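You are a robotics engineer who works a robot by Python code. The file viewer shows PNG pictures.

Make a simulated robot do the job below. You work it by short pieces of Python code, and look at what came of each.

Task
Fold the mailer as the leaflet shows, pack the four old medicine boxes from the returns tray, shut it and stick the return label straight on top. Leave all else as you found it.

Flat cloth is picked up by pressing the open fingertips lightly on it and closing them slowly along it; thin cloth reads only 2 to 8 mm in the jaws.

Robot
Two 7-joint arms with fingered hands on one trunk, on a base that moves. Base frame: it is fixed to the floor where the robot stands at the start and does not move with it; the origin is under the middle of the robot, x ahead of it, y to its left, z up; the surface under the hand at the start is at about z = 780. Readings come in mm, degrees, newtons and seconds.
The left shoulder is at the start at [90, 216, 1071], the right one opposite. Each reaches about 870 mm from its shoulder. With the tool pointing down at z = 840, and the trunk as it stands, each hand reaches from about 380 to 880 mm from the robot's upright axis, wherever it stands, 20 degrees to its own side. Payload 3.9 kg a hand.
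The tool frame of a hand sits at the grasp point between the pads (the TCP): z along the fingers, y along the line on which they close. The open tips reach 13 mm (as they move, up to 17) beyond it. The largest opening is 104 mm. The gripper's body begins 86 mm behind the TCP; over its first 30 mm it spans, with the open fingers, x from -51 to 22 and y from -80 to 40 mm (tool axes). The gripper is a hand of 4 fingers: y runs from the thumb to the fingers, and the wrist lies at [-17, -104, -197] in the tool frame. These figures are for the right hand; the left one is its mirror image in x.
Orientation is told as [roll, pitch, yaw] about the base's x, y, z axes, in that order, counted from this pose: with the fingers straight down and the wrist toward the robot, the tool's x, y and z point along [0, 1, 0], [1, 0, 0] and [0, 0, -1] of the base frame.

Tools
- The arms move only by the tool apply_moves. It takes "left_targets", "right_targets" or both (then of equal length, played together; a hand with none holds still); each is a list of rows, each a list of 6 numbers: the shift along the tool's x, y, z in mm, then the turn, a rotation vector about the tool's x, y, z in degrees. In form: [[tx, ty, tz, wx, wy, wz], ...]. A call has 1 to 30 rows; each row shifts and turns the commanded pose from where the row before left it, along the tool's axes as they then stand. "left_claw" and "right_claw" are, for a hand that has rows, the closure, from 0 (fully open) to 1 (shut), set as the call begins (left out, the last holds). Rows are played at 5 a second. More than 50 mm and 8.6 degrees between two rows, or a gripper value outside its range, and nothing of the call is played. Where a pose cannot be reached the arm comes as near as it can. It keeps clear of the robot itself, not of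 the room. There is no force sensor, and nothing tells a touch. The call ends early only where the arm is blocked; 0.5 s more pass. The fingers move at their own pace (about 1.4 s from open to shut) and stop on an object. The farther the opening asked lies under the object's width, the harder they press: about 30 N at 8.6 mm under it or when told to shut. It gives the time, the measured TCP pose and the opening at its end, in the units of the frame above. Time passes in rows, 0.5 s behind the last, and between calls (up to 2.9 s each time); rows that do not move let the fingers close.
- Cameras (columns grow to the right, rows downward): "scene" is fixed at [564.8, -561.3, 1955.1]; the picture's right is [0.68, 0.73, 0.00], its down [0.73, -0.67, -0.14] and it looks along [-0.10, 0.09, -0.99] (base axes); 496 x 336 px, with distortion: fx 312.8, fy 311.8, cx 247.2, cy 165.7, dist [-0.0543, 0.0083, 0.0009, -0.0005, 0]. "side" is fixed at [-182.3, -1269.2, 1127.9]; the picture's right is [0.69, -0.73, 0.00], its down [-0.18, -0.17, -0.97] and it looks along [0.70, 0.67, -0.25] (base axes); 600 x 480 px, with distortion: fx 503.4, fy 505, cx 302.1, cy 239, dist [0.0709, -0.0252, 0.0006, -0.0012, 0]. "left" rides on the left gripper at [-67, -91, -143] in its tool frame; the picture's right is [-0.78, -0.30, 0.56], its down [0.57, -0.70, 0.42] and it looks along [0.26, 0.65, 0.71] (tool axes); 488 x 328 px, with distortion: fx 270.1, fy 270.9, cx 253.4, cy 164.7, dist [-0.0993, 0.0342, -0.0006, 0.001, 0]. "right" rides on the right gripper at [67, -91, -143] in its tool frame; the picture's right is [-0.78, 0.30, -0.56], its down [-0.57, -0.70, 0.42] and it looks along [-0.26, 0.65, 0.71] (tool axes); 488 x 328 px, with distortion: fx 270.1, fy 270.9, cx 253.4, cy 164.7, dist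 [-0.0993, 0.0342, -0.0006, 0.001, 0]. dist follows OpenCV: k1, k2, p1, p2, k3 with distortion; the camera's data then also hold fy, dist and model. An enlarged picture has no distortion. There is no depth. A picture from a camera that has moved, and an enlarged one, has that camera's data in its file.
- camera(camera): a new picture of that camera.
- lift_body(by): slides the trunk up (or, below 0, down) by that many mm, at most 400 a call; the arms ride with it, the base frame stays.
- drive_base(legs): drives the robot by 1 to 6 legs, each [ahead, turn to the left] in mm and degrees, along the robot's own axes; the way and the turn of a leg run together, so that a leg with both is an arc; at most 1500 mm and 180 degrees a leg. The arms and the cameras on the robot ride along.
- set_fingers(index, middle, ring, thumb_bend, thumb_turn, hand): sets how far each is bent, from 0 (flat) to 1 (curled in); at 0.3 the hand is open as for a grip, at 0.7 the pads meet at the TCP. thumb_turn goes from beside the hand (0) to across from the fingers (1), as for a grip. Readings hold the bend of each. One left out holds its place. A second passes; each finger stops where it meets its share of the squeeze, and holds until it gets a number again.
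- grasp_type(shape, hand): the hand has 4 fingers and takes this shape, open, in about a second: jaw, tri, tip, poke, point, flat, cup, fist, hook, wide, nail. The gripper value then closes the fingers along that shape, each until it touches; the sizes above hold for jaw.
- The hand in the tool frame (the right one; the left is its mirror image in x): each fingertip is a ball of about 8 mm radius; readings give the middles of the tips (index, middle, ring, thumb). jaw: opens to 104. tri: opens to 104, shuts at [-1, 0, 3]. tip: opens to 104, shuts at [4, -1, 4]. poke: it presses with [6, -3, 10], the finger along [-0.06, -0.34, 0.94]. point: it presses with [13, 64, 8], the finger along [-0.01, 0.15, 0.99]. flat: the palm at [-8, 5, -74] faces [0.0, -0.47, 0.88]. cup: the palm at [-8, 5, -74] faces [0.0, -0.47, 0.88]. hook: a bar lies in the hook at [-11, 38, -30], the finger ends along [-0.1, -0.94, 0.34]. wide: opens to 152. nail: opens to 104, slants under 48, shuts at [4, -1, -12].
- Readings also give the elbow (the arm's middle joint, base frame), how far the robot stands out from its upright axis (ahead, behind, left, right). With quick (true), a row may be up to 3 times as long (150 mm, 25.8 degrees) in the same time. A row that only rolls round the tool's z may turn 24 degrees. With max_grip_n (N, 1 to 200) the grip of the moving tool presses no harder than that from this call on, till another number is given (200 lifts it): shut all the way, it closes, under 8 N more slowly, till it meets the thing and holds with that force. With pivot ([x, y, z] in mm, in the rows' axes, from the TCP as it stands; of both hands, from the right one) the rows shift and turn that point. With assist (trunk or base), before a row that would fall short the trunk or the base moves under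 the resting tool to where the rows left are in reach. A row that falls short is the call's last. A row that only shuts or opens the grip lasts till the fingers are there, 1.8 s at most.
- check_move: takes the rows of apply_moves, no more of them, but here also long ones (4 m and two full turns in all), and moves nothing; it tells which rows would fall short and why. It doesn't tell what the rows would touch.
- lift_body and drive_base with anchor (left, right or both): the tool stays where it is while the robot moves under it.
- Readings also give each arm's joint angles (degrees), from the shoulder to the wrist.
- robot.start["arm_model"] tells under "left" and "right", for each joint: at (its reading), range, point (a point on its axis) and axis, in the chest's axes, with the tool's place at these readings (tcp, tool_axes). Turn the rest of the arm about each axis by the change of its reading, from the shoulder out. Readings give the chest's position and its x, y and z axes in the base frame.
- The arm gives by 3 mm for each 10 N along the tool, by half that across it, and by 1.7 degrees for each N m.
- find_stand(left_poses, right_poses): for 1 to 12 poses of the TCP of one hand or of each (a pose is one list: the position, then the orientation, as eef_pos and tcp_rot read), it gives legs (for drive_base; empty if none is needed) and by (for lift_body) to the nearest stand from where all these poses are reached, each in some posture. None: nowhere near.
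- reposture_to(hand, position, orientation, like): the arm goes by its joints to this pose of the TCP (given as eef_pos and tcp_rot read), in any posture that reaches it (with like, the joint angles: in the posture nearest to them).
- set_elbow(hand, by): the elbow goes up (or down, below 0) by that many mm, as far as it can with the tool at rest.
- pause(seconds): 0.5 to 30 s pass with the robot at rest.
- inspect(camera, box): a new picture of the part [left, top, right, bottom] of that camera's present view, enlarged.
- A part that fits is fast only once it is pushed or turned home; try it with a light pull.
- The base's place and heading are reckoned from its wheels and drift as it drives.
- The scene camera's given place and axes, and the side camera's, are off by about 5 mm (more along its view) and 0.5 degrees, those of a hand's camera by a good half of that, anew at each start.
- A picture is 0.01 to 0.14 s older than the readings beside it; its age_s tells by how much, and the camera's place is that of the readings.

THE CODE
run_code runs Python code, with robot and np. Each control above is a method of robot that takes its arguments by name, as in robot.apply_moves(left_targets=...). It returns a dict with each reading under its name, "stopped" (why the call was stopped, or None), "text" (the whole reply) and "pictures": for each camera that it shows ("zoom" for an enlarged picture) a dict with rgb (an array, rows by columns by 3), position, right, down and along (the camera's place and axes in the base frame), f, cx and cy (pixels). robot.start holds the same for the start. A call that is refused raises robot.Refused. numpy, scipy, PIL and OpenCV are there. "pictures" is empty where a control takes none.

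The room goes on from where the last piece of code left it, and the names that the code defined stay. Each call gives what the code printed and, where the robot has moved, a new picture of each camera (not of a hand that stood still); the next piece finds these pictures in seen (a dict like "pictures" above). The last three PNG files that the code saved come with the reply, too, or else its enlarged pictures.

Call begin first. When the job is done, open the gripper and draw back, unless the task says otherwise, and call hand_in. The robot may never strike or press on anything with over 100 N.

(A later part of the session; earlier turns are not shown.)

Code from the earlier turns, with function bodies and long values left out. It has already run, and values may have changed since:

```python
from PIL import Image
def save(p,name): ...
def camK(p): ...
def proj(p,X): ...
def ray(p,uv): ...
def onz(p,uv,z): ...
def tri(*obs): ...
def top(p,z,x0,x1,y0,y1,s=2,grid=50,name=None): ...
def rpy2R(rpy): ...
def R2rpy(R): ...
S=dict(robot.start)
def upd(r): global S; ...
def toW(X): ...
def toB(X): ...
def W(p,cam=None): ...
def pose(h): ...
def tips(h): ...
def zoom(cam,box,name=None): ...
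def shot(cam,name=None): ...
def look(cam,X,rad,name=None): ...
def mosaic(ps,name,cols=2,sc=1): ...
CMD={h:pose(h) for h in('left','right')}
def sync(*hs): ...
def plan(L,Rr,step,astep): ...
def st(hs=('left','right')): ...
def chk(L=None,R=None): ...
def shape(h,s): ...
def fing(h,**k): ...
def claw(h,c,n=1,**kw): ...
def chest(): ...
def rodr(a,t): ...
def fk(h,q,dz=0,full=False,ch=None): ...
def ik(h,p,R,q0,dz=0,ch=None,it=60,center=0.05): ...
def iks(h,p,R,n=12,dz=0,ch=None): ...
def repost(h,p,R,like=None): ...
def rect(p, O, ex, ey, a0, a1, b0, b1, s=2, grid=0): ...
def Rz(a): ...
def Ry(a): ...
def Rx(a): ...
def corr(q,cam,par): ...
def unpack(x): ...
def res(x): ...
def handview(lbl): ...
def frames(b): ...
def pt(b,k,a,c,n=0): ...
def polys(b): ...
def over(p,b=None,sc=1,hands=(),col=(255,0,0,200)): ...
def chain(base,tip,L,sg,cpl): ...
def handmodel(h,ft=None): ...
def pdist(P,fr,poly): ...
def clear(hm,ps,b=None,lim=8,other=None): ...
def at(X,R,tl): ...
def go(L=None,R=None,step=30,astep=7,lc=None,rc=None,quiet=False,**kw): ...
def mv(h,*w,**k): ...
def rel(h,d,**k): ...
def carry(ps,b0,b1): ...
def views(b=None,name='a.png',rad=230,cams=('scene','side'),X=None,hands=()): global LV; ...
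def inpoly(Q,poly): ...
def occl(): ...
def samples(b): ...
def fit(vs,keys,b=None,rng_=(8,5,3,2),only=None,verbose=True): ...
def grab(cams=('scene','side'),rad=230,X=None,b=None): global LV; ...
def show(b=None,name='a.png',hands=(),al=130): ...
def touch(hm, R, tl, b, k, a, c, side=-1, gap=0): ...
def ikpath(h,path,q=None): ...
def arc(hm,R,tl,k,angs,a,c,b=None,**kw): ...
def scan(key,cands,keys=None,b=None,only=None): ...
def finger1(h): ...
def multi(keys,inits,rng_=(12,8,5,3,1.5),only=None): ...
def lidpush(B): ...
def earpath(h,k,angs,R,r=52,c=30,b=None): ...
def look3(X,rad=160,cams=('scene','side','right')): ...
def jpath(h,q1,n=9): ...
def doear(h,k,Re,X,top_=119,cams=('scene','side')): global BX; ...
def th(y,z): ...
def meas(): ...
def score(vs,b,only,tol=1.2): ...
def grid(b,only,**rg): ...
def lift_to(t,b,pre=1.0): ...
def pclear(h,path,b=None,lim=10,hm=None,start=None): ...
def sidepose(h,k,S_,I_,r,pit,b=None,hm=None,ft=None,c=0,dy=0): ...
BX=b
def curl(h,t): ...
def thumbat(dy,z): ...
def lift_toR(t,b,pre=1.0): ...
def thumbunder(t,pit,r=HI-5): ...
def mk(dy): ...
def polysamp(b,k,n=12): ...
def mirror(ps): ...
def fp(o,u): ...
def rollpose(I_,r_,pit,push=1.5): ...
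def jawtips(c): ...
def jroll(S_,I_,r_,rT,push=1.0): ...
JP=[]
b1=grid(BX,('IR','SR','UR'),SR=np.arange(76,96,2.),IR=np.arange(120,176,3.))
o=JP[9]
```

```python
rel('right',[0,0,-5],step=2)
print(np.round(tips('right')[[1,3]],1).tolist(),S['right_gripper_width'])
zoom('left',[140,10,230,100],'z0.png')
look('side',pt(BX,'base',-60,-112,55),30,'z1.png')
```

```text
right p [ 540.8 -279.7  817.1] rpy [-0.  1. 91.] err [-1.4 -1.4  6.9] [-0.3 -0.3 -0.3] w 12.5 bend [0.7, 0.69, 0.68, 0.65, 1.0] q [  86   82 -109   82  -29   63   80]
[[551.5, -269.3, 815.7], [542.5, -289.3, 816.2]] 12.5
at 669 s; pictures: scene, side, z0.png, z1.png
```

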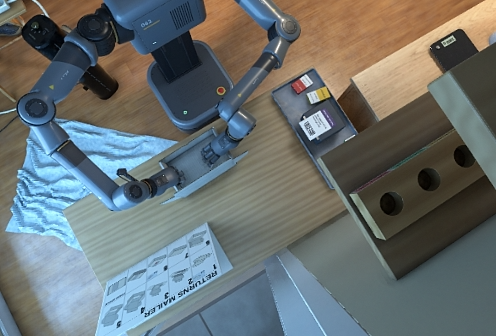

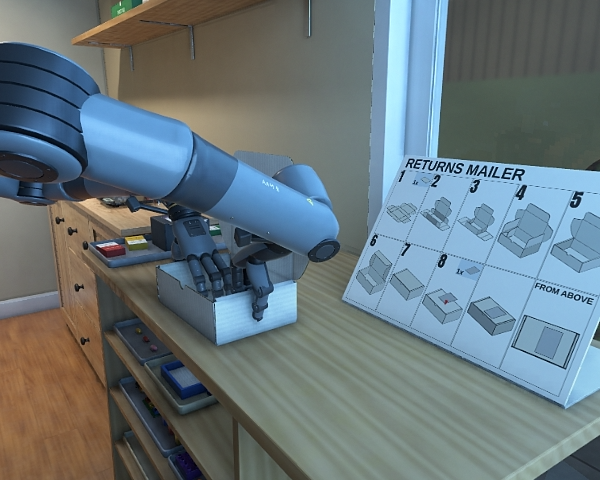

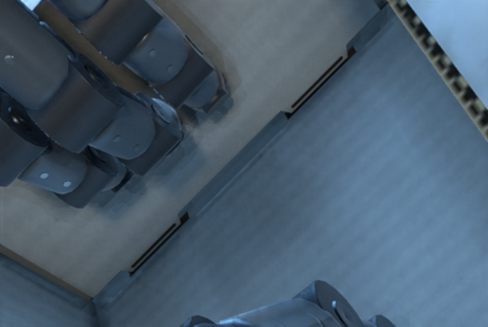

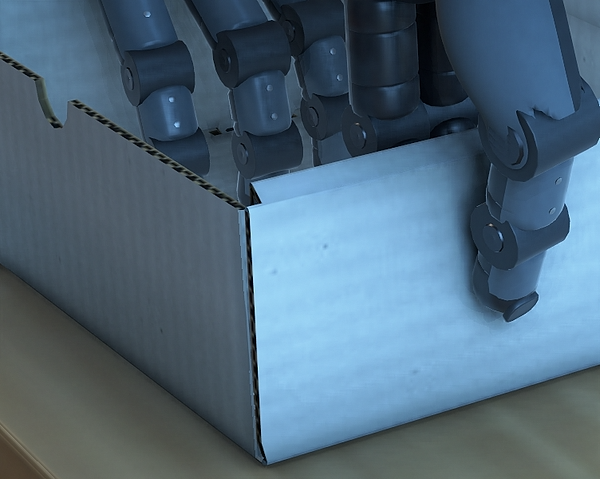

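```python
rel('right',[0,0,3],step=2,quiet=True)
rel('left',[0,0,25],step=10,quiet=True); sync('left')
rel('left',[-10,10,120],step=25)
shape('left','point'); upd(robot.pause(seconds=0.6))
ftP=np.array(S['left_fingertips']); hmP=handmodel('left'); print(ftP)
BX.update(SR=90,IR=180)
ot=(handmodel('right'),pose('right'))
for yw_ in (0,-20,-35,-50):
  for pit in (0,10):
    Rp=rpy2R([0,pit,yw_]); X_=pt(BX,'base',-50,-110,83)
    ps=at(X_,Rp,ftP[0]); print(yw_,pit,np.round(X_),np.round(ps[0]),clear(hmP,ps,BX,lim=10,other=ot),chk(L=[ps])[:60])
```

```text
left p [523.3 -41.1 924.6] rpy [  0.  10. -89.] err [ 0.3  0.2 -1. ] [ 0.1  0.  -0. ] w 151.2 bend [0.14, 0.15, 0.13, 0.0, 0.96] q [ 74  38 -50 101  92 -83 -15]
[[-12.6  63.6   0.1]
 [ 11.9  -6.7 -56.1]
 [ 30.6  -9.9 -61.7]
 [-18.3  30.6 -26.3]]
0 0 [ 498. -280.  864.] [ 435. -268.  865.] {'SR': ('idxT', 7.7), 'UR': ('idxT', 5.5), 'IR': ('idxT', 7.0), 'hand': ('idx2', 'palm', 16.3)} every row is in reach
left fingertips at the last pose, as n
0 10 [ 498. -280.  864.] [ 436. -268.  876.] {'SR': ('idxT', 7.7), 'UR': ('idxT', 5.5), 'IR': ('idxT', 7.0), 'hand': ('idx1', 'palm', 9.5)} every row is in reach
left fingertips at the last pose, as n
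-20 0 [ 498. -280.  864.] [ 443. -247.  865.] {'SR': ('idxT', 7.7), 'UR': ('idxT', 5.5), 'IR': ('idxT', 7.0), 'hand': ('idx2', 'palm', 15.3)} every row is in reach
left fingertips at the last pose, as n
-20 10 [ 498. -280.  864.] [ 444. -247.  876.] {'SR': ('idxT', 7.7), 'UR': ('idxT', 5.5), 'IR': ('idxT', 7.0), 'hand': ('idx1', 'palm', 9.0)} every row is in reach
left fingertips at the last pose, as n
-35 0 [ 498. -280.  864.] [ 453. -234.  865.] {'SR': ('idxT', 7.7), 'UR': ('idxT', 5.5), 'IR': ('idxT', 7.0), 'hand': ('idx2', 'palm', 14.3)} every row is in reach
left fingertips at the last pose, as n
-35 10 [ 498. -280.  864.] [ 454. -234.  876.] {'SR': ('idxT', 7.7), 'UR': ('idxT', 5.5), 'IR': ('idxT', 7.0), 'hand': ('idx1', 'palm', 8.8)} every row is in reach
left fingertips at the last pose, as n
-50 0 [ 498. -280.  864.] [ 467. -224.  865.] {'SR': ('idxT', 7.7), 'UR': ('idxT', 5.5), 'IR': ('idxT', 7.0), 'hand': ('idx1', 'palm', 13.0)} every row is in reach
left fingertips at the last pose, as n
-50 10 [ 498. -280.  864.] [ 468. -224.  876.] {'SR': ('idxT', 7.7), 'UR': ('idxT', 5.5), 'IR': ('idxT', 7.0), 'hand': ('idx1', 'palm', 8.9)} every row is in reach
left fingertips at the last pose, as n
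at 674 s; pictures: scene, left, side
```

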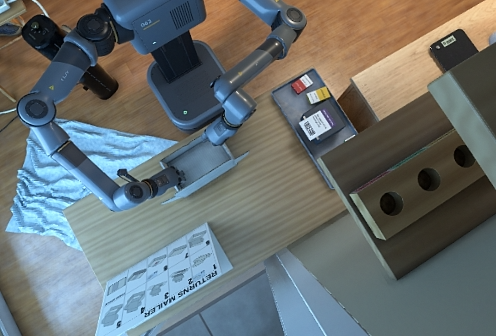

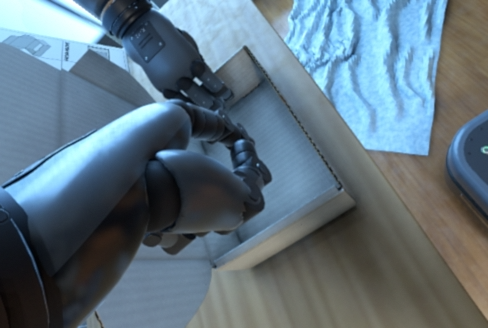

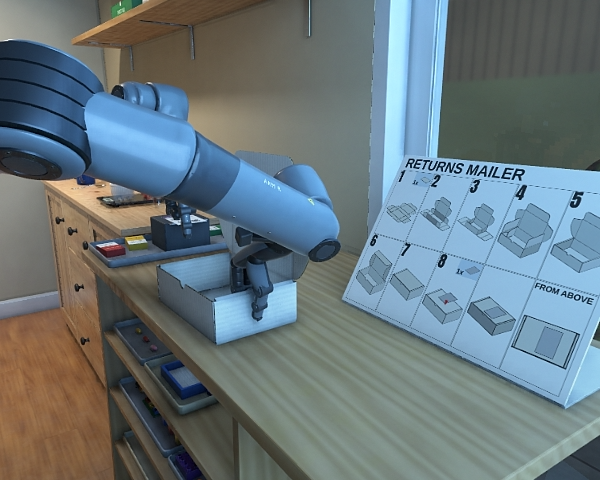

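```python
Rp=rpy2R([0,0,-20]); X_=np.array([496,-278.5,876.])
ps=at(X_,Rp,ftP[0])
path=[(np.array([450,-130,930.]),rpy2R([0,0,-40])),(ps[0]+[-10,30,30],Rp),ps]
print(pclear('left',path)); print(chk(L=path))
mv('left',*path[:2],step=25); sync('left'); mv('left',ps,step=10)
print(tips('left')[0])
look('side',X_+[0,0,-20],35,'z1.png')
look('scene',X_+[0,0,-20],50,'z0.png')
```

```text
{'hand': (2, ('idx2', 'palm', 15.0))}
every row is in reach
left fingertips at the last pose, as now bent (base frame): [[268.0, -693.0, 876.0], [221.0, -636.0, 932.0], [228.0, -618.0, 937.0], [236.0, -681.0, 902.0]]
left p [ 431.1 -214.5  905.6] rpy [  0.   0. -20.] err [ 0.6  0.5 -0.5] [ 0.3  0.1 -0.2] w 0.0 bend [0.29, 1.0, 1.0, 1.0, 0.87] q [ 83  13 -69 108  46 -94  85]
left p [ 440.6 -242.6  876.7] rpy [  0.   0. -20.] err [0.1 2.3 0.6] [ 0.3  0.1 -0.2] w 0.0 bend [0.29, 1.0, 1.0, 1.0, 0.87] q [ 83   8 -72 100  44 -90  85]
[ 495.95404186 -276.41108834  876.33401385]
at 679 s; pictures: scene, left, side, z1.png, z0.png
```

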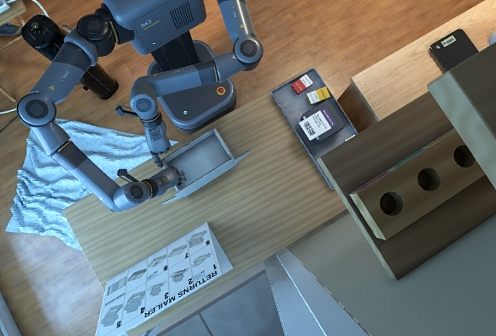

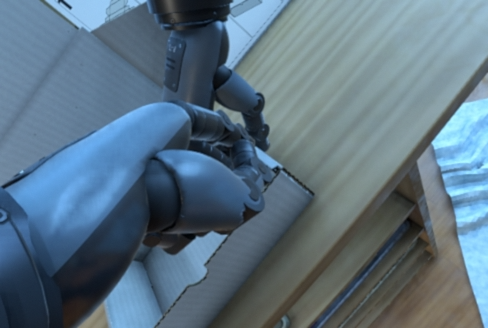

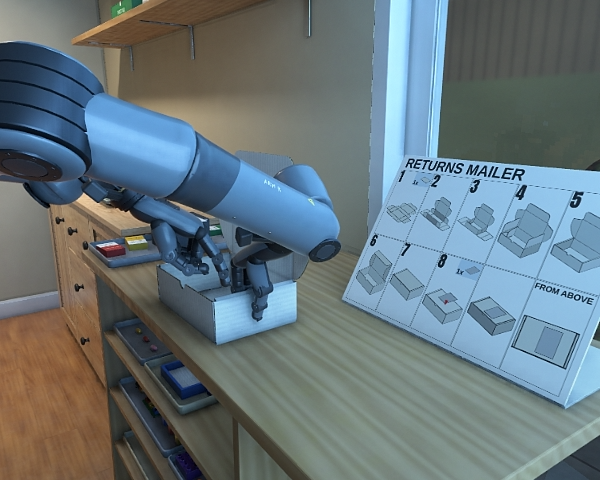

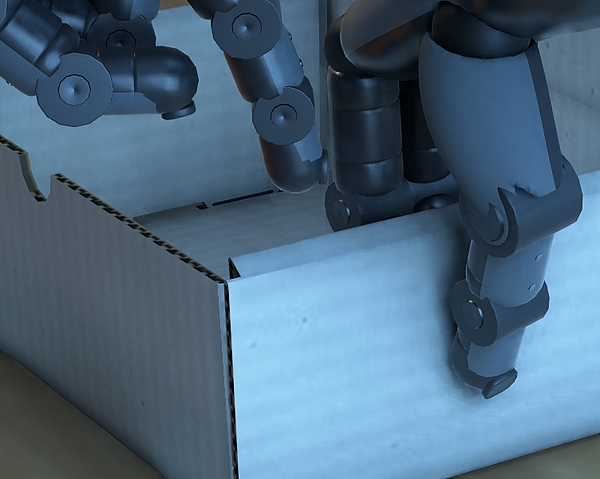

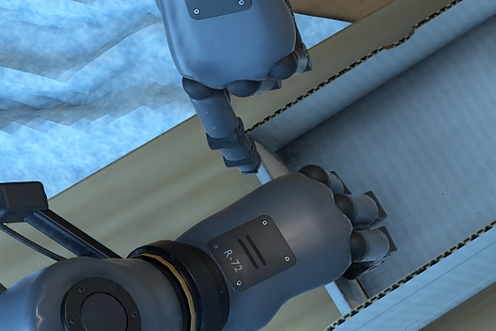

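```python
rel('left',[0,-2,-8],step=4); print(tips('left')[0])
claw('right',1.0,n=3,max_grip_n=7); print(S['right_gripper_width'])
rel('left',[0,0,-8],step=2); print(tips('left')[0])
look('side',X_+[0,0,-20],35,'z0.png')
rel('left',[0,0,-8],step=2); print(tips('left')[0],S['left_fingertips'][0])
look('side',X_+[0,0,-20],35,'z1.png')
```

```text
left p [ 439.7 -245.5  868.9] rpy [  0.   0. -20.] err [-0.9  1.4  0.8] [ 0.3  0.1 -0.3] w 0.0 bend [0.29, 1.0, 1.0, 1.0, 0.87] q [ 83   7 -73  99  44 -90  85]
[ 494.94346076 -279.35447374  868.53401385]
12.6
left p [ 440.7 -245.5  860.1] rpy [  0.   0. -20.] err [0.1 1.4 0. ] [ 0.3  0.1 -0.3] w 0.0 bend [0.29, 1.0, 1.0, 1.0, 0.87] q [ 82   7 -74  99  43 -89  86]
[ 495.96325905 -279.35109075  859.73401385]
left p [ 439.4 -246.2  856.4] rpy [  0.  -1. -20.] err [-1.1  0.7  4.3] [-0.2 -0.6 -0.2] w 0.0 bend [0.29, 1.0, 1.0, 1.0, 0.87] q [ 82   7 -75  99  42 -88  86]
[ 494.5412361  -280.26690746  857.96490894] [-12.9, 63.5, -0.9]
at 683 s; pictures: scene, left, side, z0.png, z1.png
```

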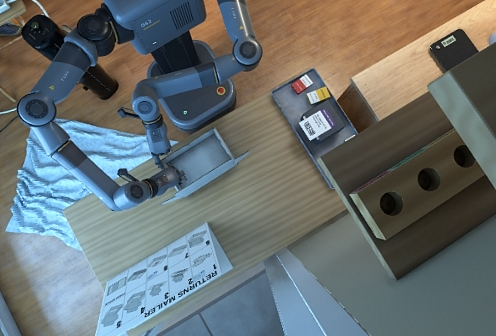

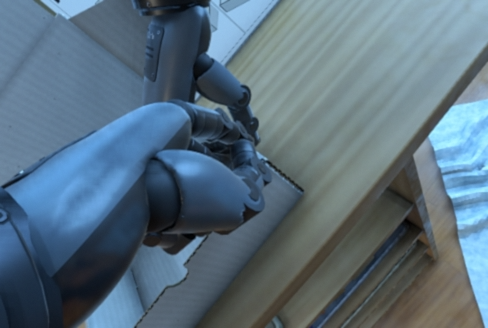

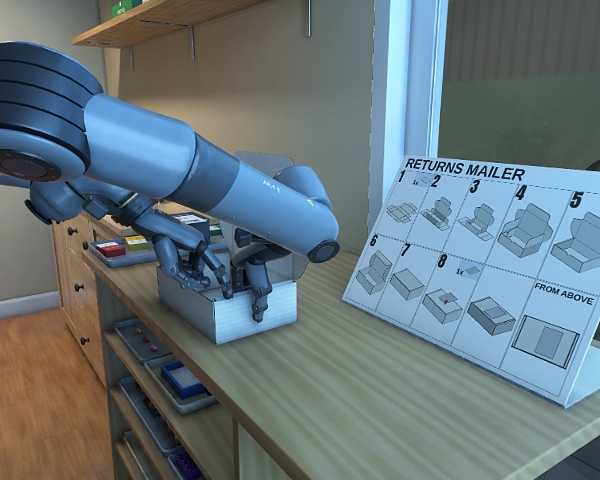

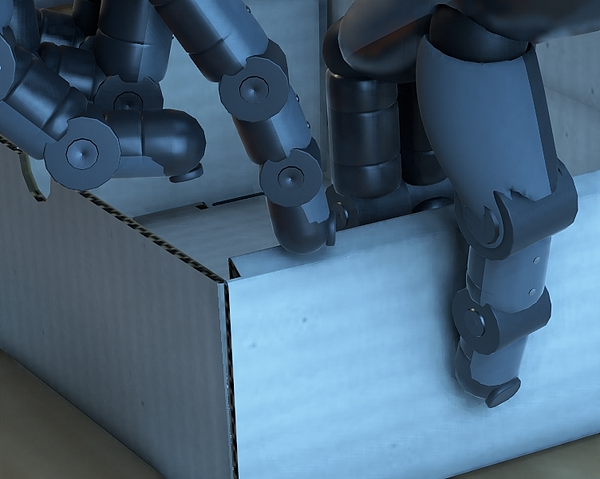

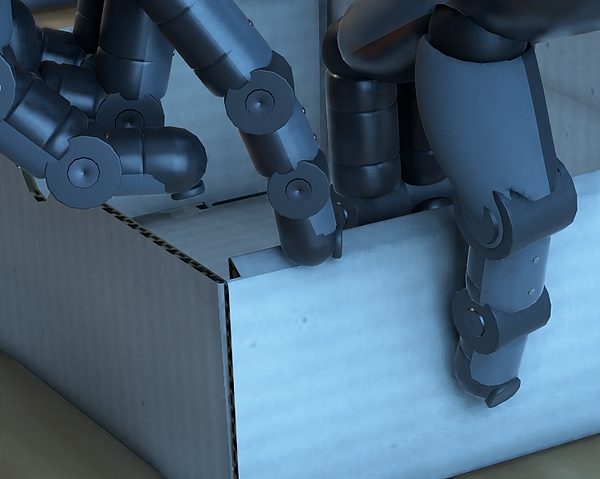

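```python
rel('left',[0,0,14],step=5,quiet=True); rel('left',[0,5,0],step=5); print(tips('left')[0])
for i in range(4):
    rel('left',[0,0,-4],step=2); print(tips('left')[0],S['left_fingertips'][0])
    if i in (1,3): look('side',X_+[0,0,-20],35,'z%d.png'%(i//2))
```

```text
left p [ 439.9 -241.5  865. ] rpy [  0.  -0. -20.] err [-0.7  0.4 -1.1] [-0.  -0.1 -0.1] w 0.0 bend [0.3, 1.0, 1.0, 1.0, 0.87] q [ 82   8 -74 100  43 -89  86]
[ 493.46469289 -274.67950007  865.70768585]
left p [ 439.6 -242.4  863.1] rpy [  0.   0. -20.] err [-1.  -0.5  1. ] [ 0.1 -0.  -0. ] w 0.0 bend [0.3, 1.0, 1.0, 1.0, 0.87] q [ 82   8 -74 100  43 -89  86]
[ 493.19268666 -275.47092082  863.67783342] [-12.7, 61.7, -0.6]
left p [ 440.4 -241.2  861. ] rpy [  0.  -0. -20.] err [-0.1  0.7  2.9] [-0.1 -0.3 -0.1] w 0.0 bend [0.29, 1.0, 1.0, 1.0, 0.87] q [ 81   8 -74 100  42 -89  86]
[ 495.36311485 -274.75156332  861.13039206] [-12.6, 63.1, 0.2]
left p [ 439.8 -242.8  859.2] rpy [ -0.  -1. -20.] err [-0.7 -0.9  5.1] [-0.4 -0.7 -0.1] w 0.0 bend [0.29, 1.0, 1.0, 1.0, 0.87] q [ 81   8 -75 100  41 -88  86]
[ 495.35278369 -276.94339915  861.31475158] [-13.0, 63.9, -1.2]
left p [ 439.  -241.8  856.3] rpy [ -0.  -2. -20.] err [-1.5  0.1  6.2] [-0.7 -1.4  0.2] w 0.0 bend [0.28, 1.0, 1.0, 1.0, 0.87] q [ 81   8 -76 100  40 -88  87]
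[ 494.69010795 -275.67958508  859.32907832] [-13.0, 63.9, -1.2]
at 688 s; pictures: scene, left, side, z0.png, z1.png
```

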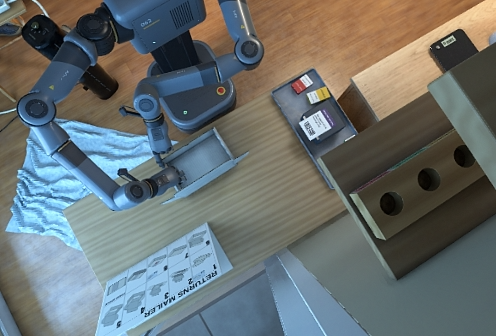

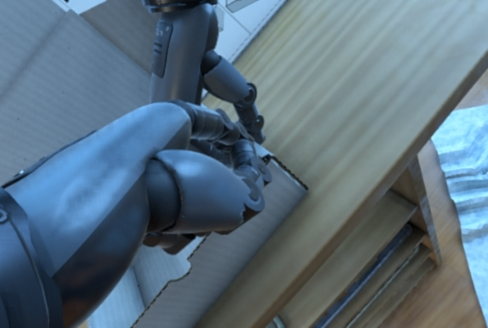

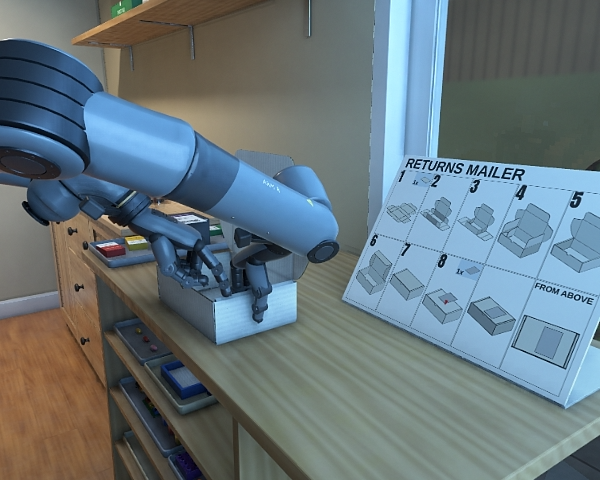

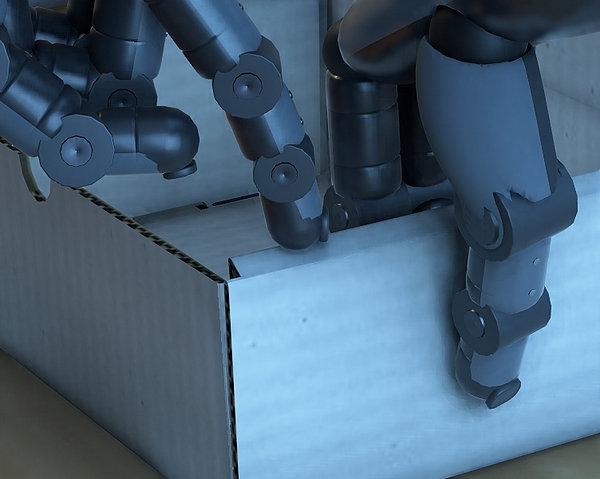

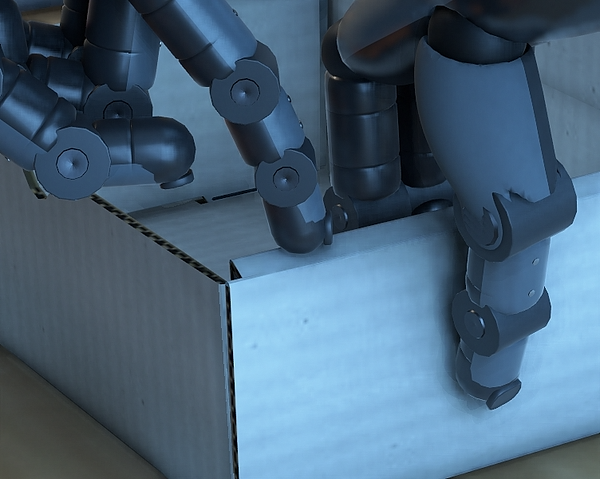

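```python
rel('left',[0,0,22],step=6,quiet=True); sync('left')
Rv=rpy2R([0,0,-85])
path=[(CMD['left'][0]+[-10,30,30],Rp),(np.array([470,-130,925.]),rpy2R([0,0,-50])),(np.array([545,-115,900.]),Rv),(np.array([548,-125,850.]),Rv)]
print(pclear('left',path))
mv('left',*path,step=25)
def lookh(cam,X,half,name):
    v=shot(cam);u=proj(v,np.array([X],float))[0];w=half;hh=half*328/488
    box=[int(max(0,u[0]-w)),int(max(0,u[1]-hh)),int(min(488,u[0]+w)),int(min(328,u[1]+hh))]
    return zoom(cam,box,name)
za=lookh('left',pt(BX,'base',-39,-108,2),40,'z0.png'); zb=lookh('left',pt(BX,'base',39,-108,2),40,'z1.png')
```

```text
{'hand': (0, ('idx2', 'palm', 15.0))}
left p [ 548.7 -125.   849.6] rpy [  0.   0. -85.] err [ 0.7 -0.  -0.4] [0. 0. 0.] w 96.3 bend [0.3, 1.0, 1.0, 1.0, 0.87] q [ 72  28 -59  91  85 -64 -15]
at 692 s; pictures: scene, left, side, z0.png, z1.png
```

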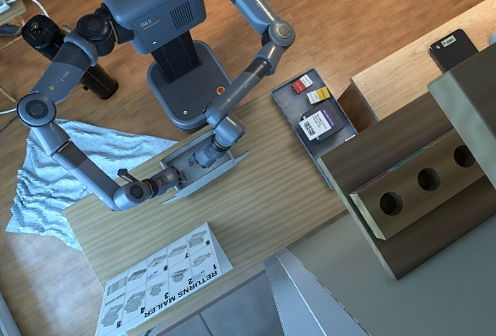

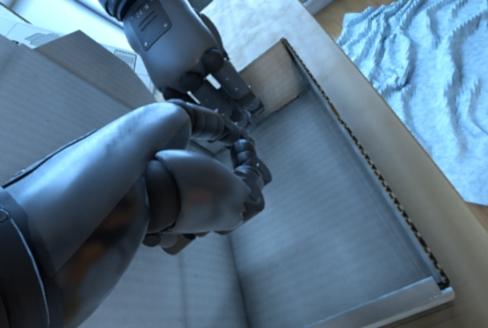

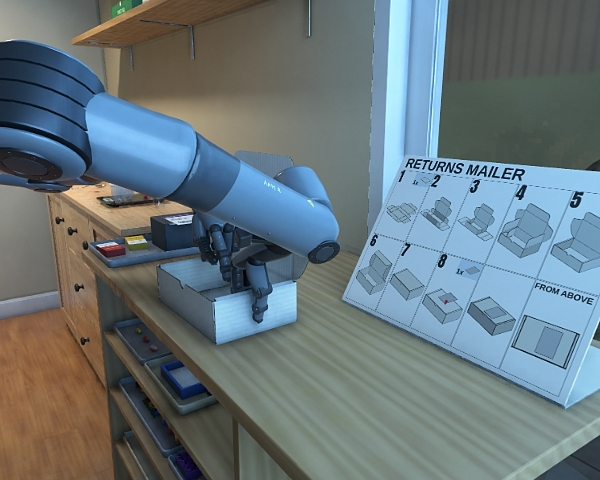

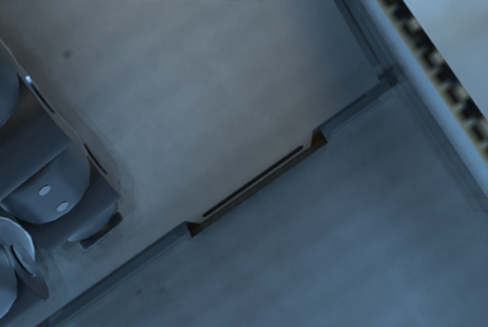

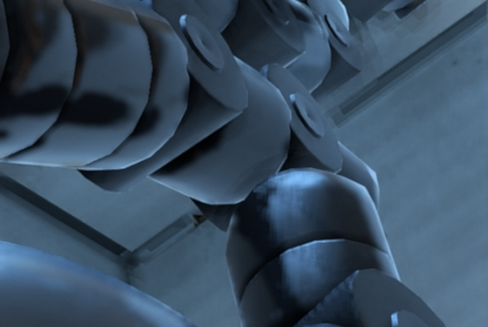

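```python
claw('right',0.80,n=4,max_grip_n=200); print(S['right_gripper_width'],np.round(tips('right')[[1,3]],1).tolist())
za=lookh('left',pt(BX,'base',-39,-108,2),40,'z0.png')
look('side',X_+[0,0,-20],35,'z1.png')
```

```text
19.3 [[552.4, -261.1, 810.6], [543.7, -294.4, 810.9]]
at 695 s; pictures: scene, right, side, z0.png, z1.png
```

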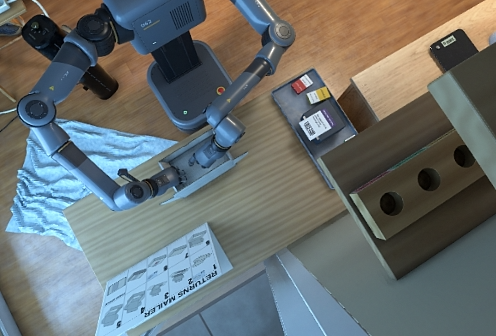

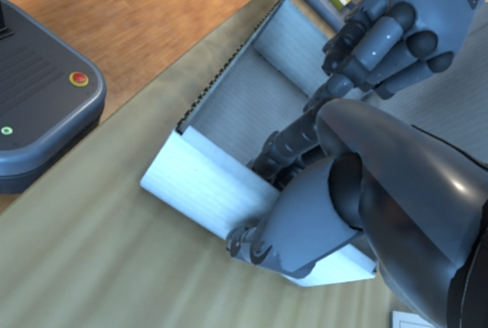

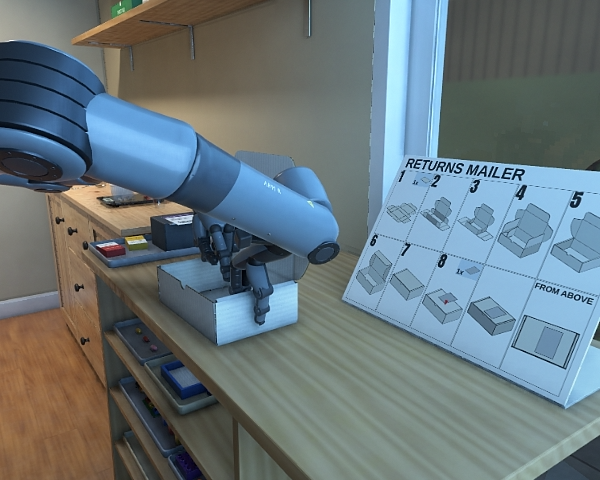

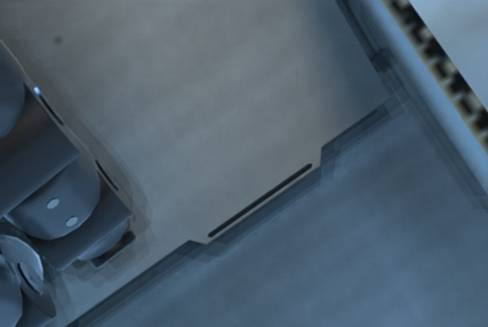

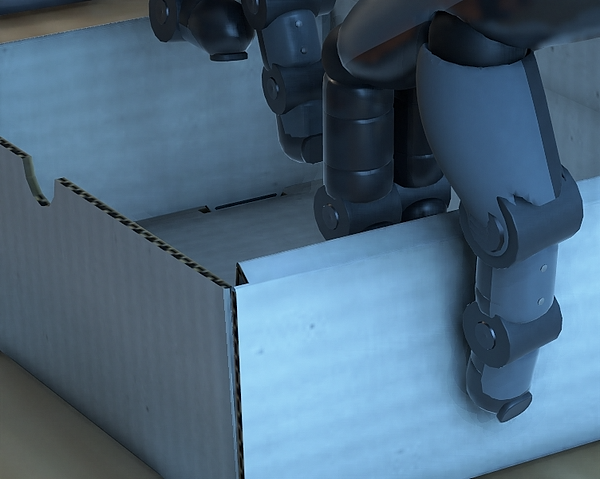

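```python
sync('right'); p_=CMD['right']; print(p_[0])
Rq=rpy2R([0,0,90+BX['yaw']])
mv('right',(np.array([543,-279.5,803.]),Rq),step=3)
claw('right',0.90,n=4); print(S['right_gripper_width'],np.round(tips('right')[[1,3]],1).tolist())
za=lookh('left',pt(BX,'base',-39,-108,2),40,'z0.png')
look('side',X_+[0,0,-20],35,'z1.png')
```

```text
[ 541.57614607 -277.39588679  813.8       ]
right p [ 542.5 -278.8  802.2] rpy [ 0.  0. 91.] err [-0.5  0.7 -0.8] [-0.1  0.2  0.2] w 19.8 bend [0.65, 0.65, 0.64, 0.63, 1.0] q [  84   80 -109   81  -28   62   78]
12.1 [[553.7, -266.3, 799.2], [542.2, -286.8, 799.9]]
at 698 s; pictures: scene, right, side, z0.png, z1.png
```

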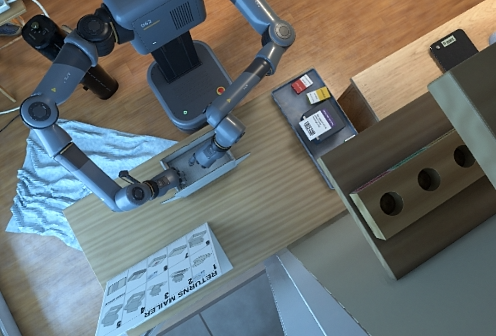

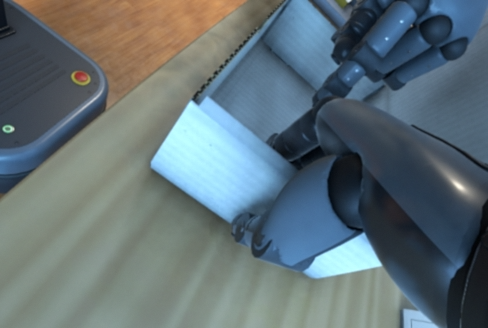

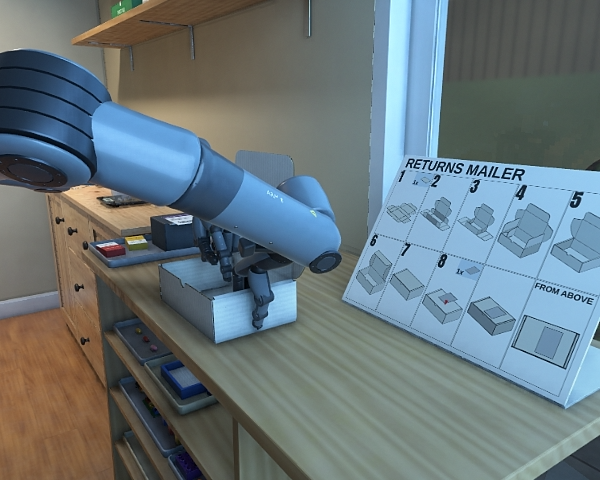

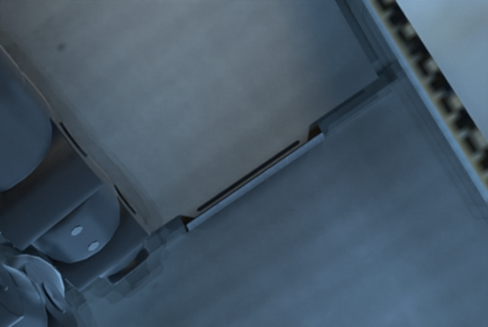

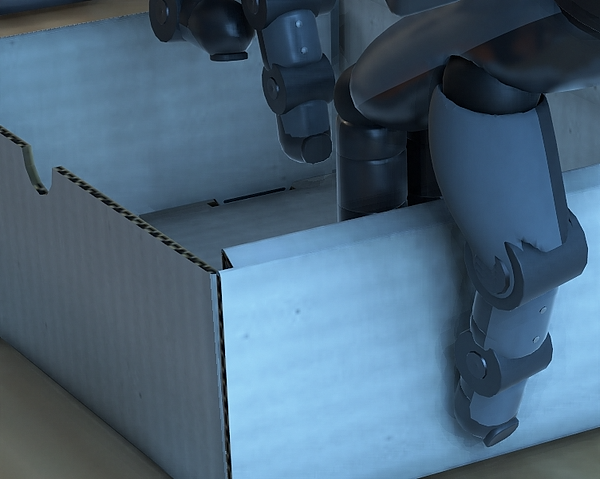

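```python
rel('right',[0,0,-4],step=2)
path=[(np.array([545,-115,900.]),Rv),(np.array([470,-130,925.]),rpy2R([0,0,-50])),(ps[0]+[-10,35,25],Rp)]
print(pclear('left',path))
mv('left',*path,step=25)
grab(cams=('scene','side'),rad=170,X=pt(BX,'base',0,0,40))
b1=fit(list(LV.values()),['x','y','yaw','B','F','SR','L'],BX,rng_=(5,3,2))
show(b1,al=80)
print(pt(b1,'IR',0,-50))
```

```text
right p [ 543.1 -278.5  801.5] rpy [ 0.  0. 91.] err [0.1 1.  2.5] [-0.1  0.1  0.2] w 8.9 bend [0.67, 0.66, 0.67, 0.68, 1.0] q [  84   80 -109   81  -28   62   78]
{'hand': (2, ('idxT', 'palm', 29.2))}
left p [ 430.3 -210.3  898.9] rpy [ -0.  -0. -20.] err [-0.3 -0.4 -2.2] [-0.2 -0.2 -0. ] w 96.3 bend [0.3, 1.0, 1.0, 1.0, 0.87] q [ 83  14 -71 109  46 -93  86]
{'x': 549.6, 'y': -165.4, 'yaw': -0.9, 'B': 86.8, 'F': 90.1, 'SR': 88.8, 'L': 0.6} n 445 med 0.34
[ 497.76429827 -274.94716445  849.63160763]
at 702 s; pictures: scene, right, left, side, a.png
```

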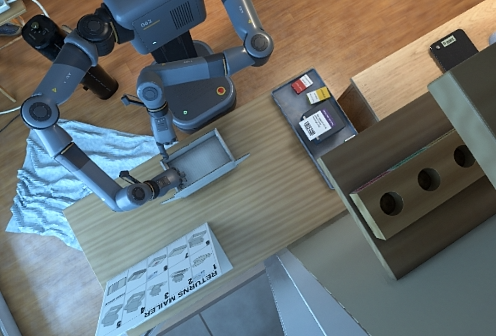

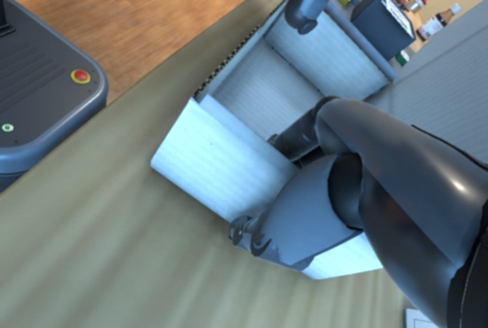

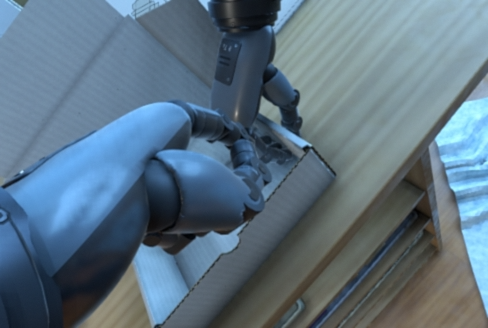

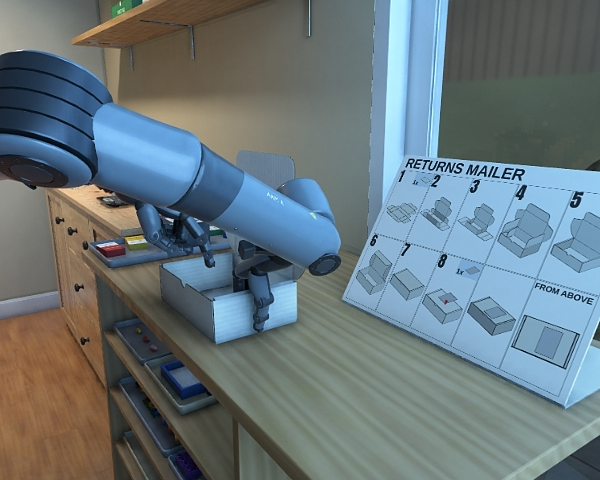

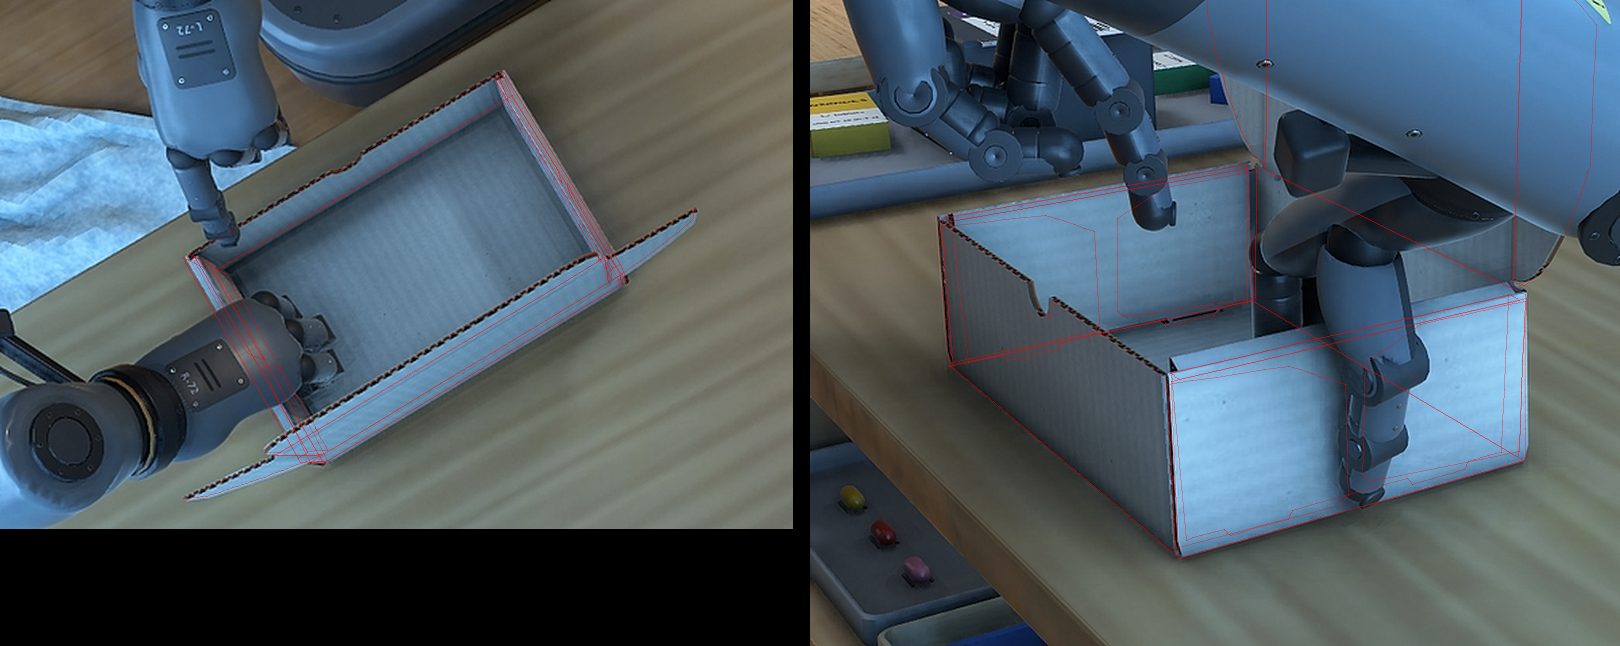

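```python
BX.update({k:b1[k] for k in ('x','y','yaw','B','F','L')})
sync('left')
X_=np.array([497,-275.5,872.]); ps=at(X_,Rp,ftP[0]); print(pclear('left',[ps]))
mv('left',ps,step=10); print(tips('left')[0])
e=X_-tips('left')[0]; rel('left',[e[0],e[1],-7],step=3,quiet=True); print(tips('left')[0])
look('side',X_+[0,0,-20],25,'z0.png')
for i in range(4):
    rel('left',[0,0,-4],step=2); print(tips('left')[0],S['left_fingertips'][0])
look('side',X_+[0,0,-20],25,'z1.png')
```

```text
{'hand': (0, ('idx2', 'palm', 13.3))}
left p [ 441.3 -240.5  871.4] rpy [ -0.  -0. -20.] err [-0.2  1.4 -0.7] [-0.  -0.1 -0. ] w 96.3 bend [0.3, 1.0, 1.0, 1.0, 0.87] q [ 83   8 -74 100  44 -89  86]
[ 495.80657322 -274.7438392   871.00978192]
[ 496.46110441 -276.95779243  865.00978192]
left p [ 442.6 -243.3  862.5] rpy [ -0.  -0. -20.] err [-0.1 -0.7  1.4] [-0.  -0.1 -0. ] w 96.3 bend [0.3, 1.0, 1.0, 1.0, 0.87] q [ 82   8 -75 100  43 -88  86]
[ 497.09062432 -277.54405576  862.10978192] [-13.5, 62.9, 0.5]
left p [ 442.6 -242.2  859.3] rpy [ -0.  -0. -20.] err [-0.2  0.4  2.2] [-0.2 -0.2 -0. ] w 96.3 bend [0.29, 1.0, 1.0, 1.0, 0.87] q [ 82   8 -75 100  43 -88  86]
[ 497.06748577 -276.42723775  859.04312757] [-13.5, 62.9, 0.5]
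left p [ 441.8 -242.9  858.7] rpy [ -0.  -1. -20.] err [-0.9 -0.2  5.6] [-0.6 -0.8 -0. ] w 0.0 bend [0.29, 1.0, 1.0, 1.0, 0.87] q [ 82   8 -76 100  42 -88  87]
[ 497.73949602 -276.88159171  859.58750443] [-12.8, 64.2, 0.3]
left p [ 442.  -241.9  856.9] rpy [ -1.  -1. -20.] err [-0.7  0.7  7.8] [-1.  -1.2 -0.1] w 0.0 bend [0.28, 1.0, 1.0, 1.0, 0.87] q [ 82   8 -76 100  41 -87  87]
[ 497.88171459 -276.01428903  858.39233568] [-12.8, 64.2, 0.3]
at 708 s; pictures: scene, right, left, side, z0.png, z1.png
```

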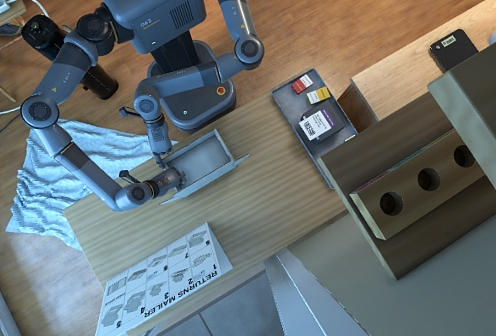

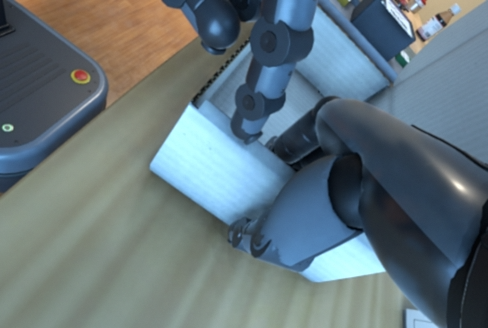

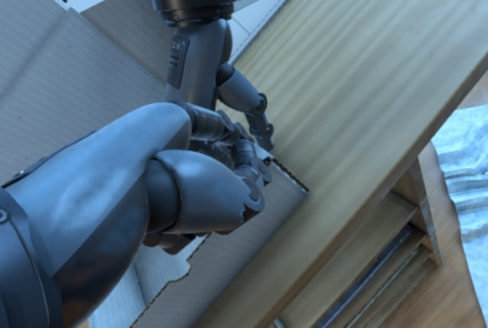

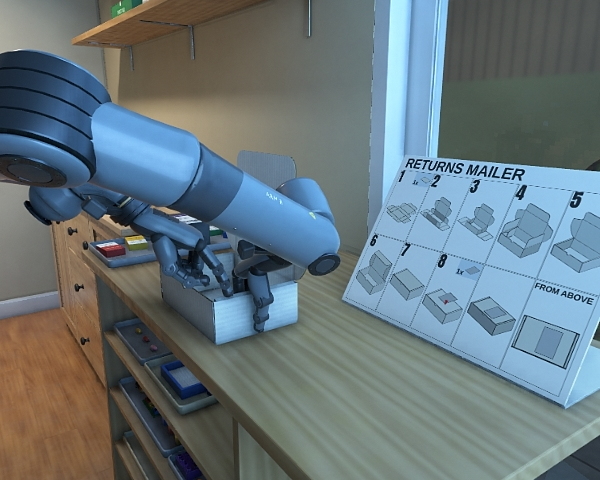

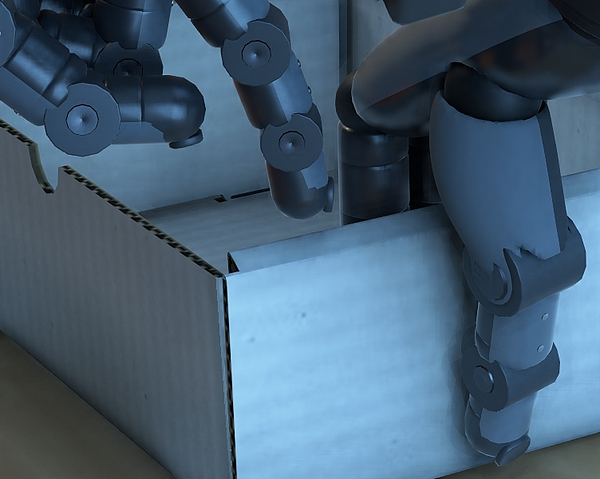

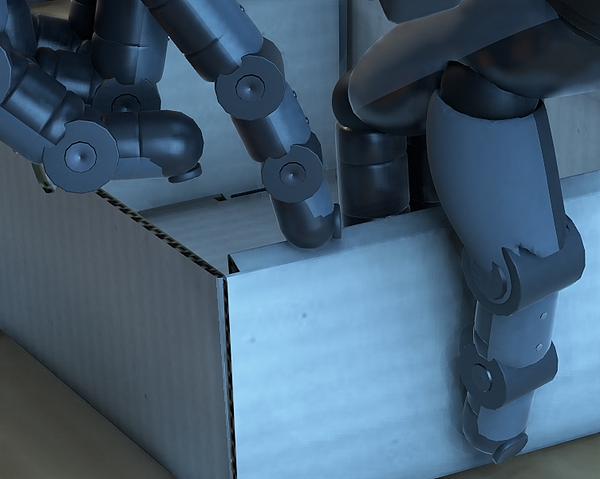

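```python
rel('left',[0,0,18],step=5,quiet=True); rel('left',[0,4,0],step=5,quiet=True); print(tips('left')[0])
for i in range(5):
    rel('left',[0,0,-4],step=2); print(tips('left')[0],S['left_fingertips'][0])
    if i in (1,4): look('side',X_+[0,0,-20],25,'z%d.png'%(i//4))
lookh('right',[480,-277,850],40,'z2.png');
```

```text
[ 497.61250216 -272.46122723  867.74434625]
left p [ 442.8 -238.   863.9] rpy [  0.  -0. -20.] err [0.1 0.7 0.8] [-0.1 -0.2 -0.1] w 0.0 bend [0.29, 1.0, 1.0, 1.0, 0.87] q [ 82   9 -75 100  43 -88  86]
[ 497.51464036 -272.48104805  864.02060978] [-13.6, 63.2, 0.1]
left p [ 441.1 -238.5  859.1] rpy [  0.  -0. -20.] err [-1.6  0.1  0. ] [-0.1 -0.2 -0.1] w 0.0 bend [0.29, 1.0, 1.0, 1.0, 0.87] q [ 82   9 -75 101  43 -88  86]
[ 495.79064948 -273.03589527  859.22060978] [-13.6, 63.2, 0.1]
left p [ 441.3 -238.8  858.7] rpy [ -0.  -0. -20.] err [-1.5 -0.2  3.6] [-0.3 -0.4  0.1] w 0.0 bend [0.29, 1.0, 1.0, 1.0, 0.87] q [ 82   9 -76 101  42 -88  87]
[ 496.06685962 -273.11843188  859.17525657] [-13.6, 63.2, 0.1]
left p [ 441.7 -238.6  857.4] rpy [ -0.  -1. -20.] err [-1.   0.   6.3] [-0.7 -0.9 -0.3] w 0.0 bend [0.29, 1.0, 1.0, 1.0, 0.87] q [ 82   9 -76 101  41 -87  87]
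[ 496.28726038 -273.29938719  858.58449414] [-13.6, 63.2, 0.1]
left p [ 441.6 -239.   855.4] rpy [ -1.  -2. -20.] err [-1.1 -0.3  8.3] [-1.2 -1.7 -0.3] w 0.0 bend [0.28, 1.0, 1.0, 1.0, 0.87] q [ 81   9 -77 101  40 -87  88]
[ 497.80111656 -273.06523713  858.26319912] [-12.5, 64.6, -0.5]
at 713 s; pictures: scene, left, side, z0.png, z1.png, z2.png
```

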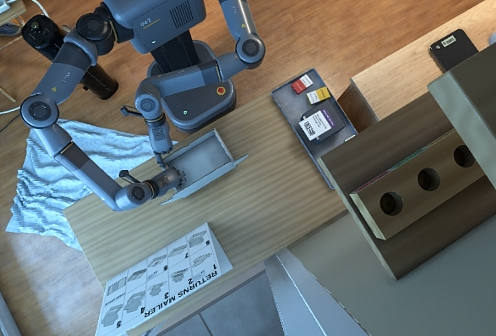

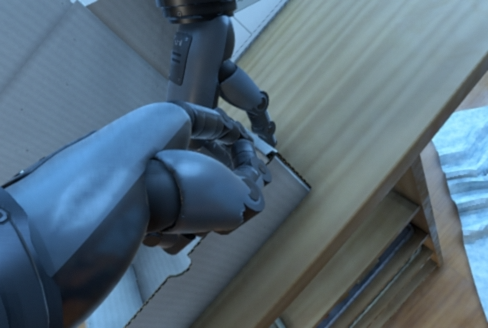

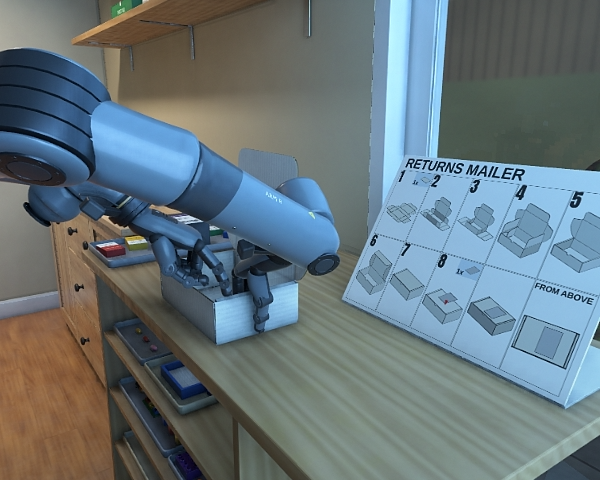

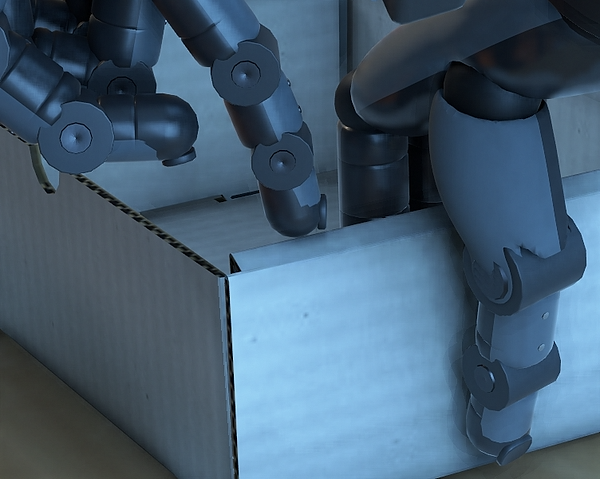

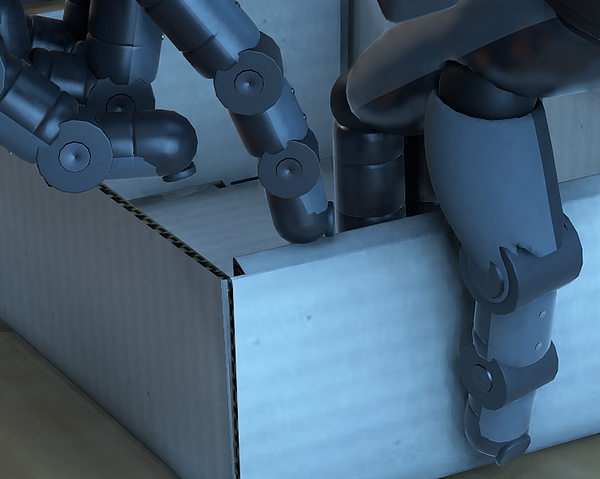

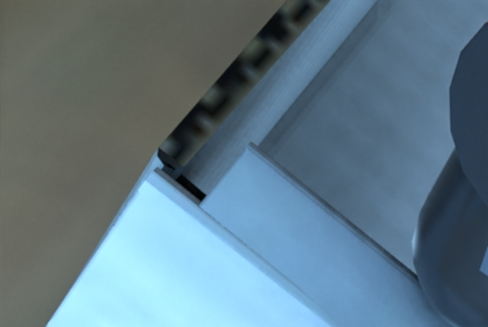

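```python
vs_=look('side',X_+[-10,0,-20],12,'z1.png')
vr_=lookh('right',[480,-277,850],40,'z2.png')
vc_=look('scene',[480,-277,850],12,'z0.png')
Image.fromarray(vs_['rgb'][200:330,130:330]).resize((1000,650),Image.LANCZOS).save('z1.png')
Image.fromarray(vc_['rgb'][100:230,150:350]).resize((1000,650),Image.LANCZOS).save('z0.png')
```

```text
at 713 s; pictures: z2.png, z1.png, z0.png
```

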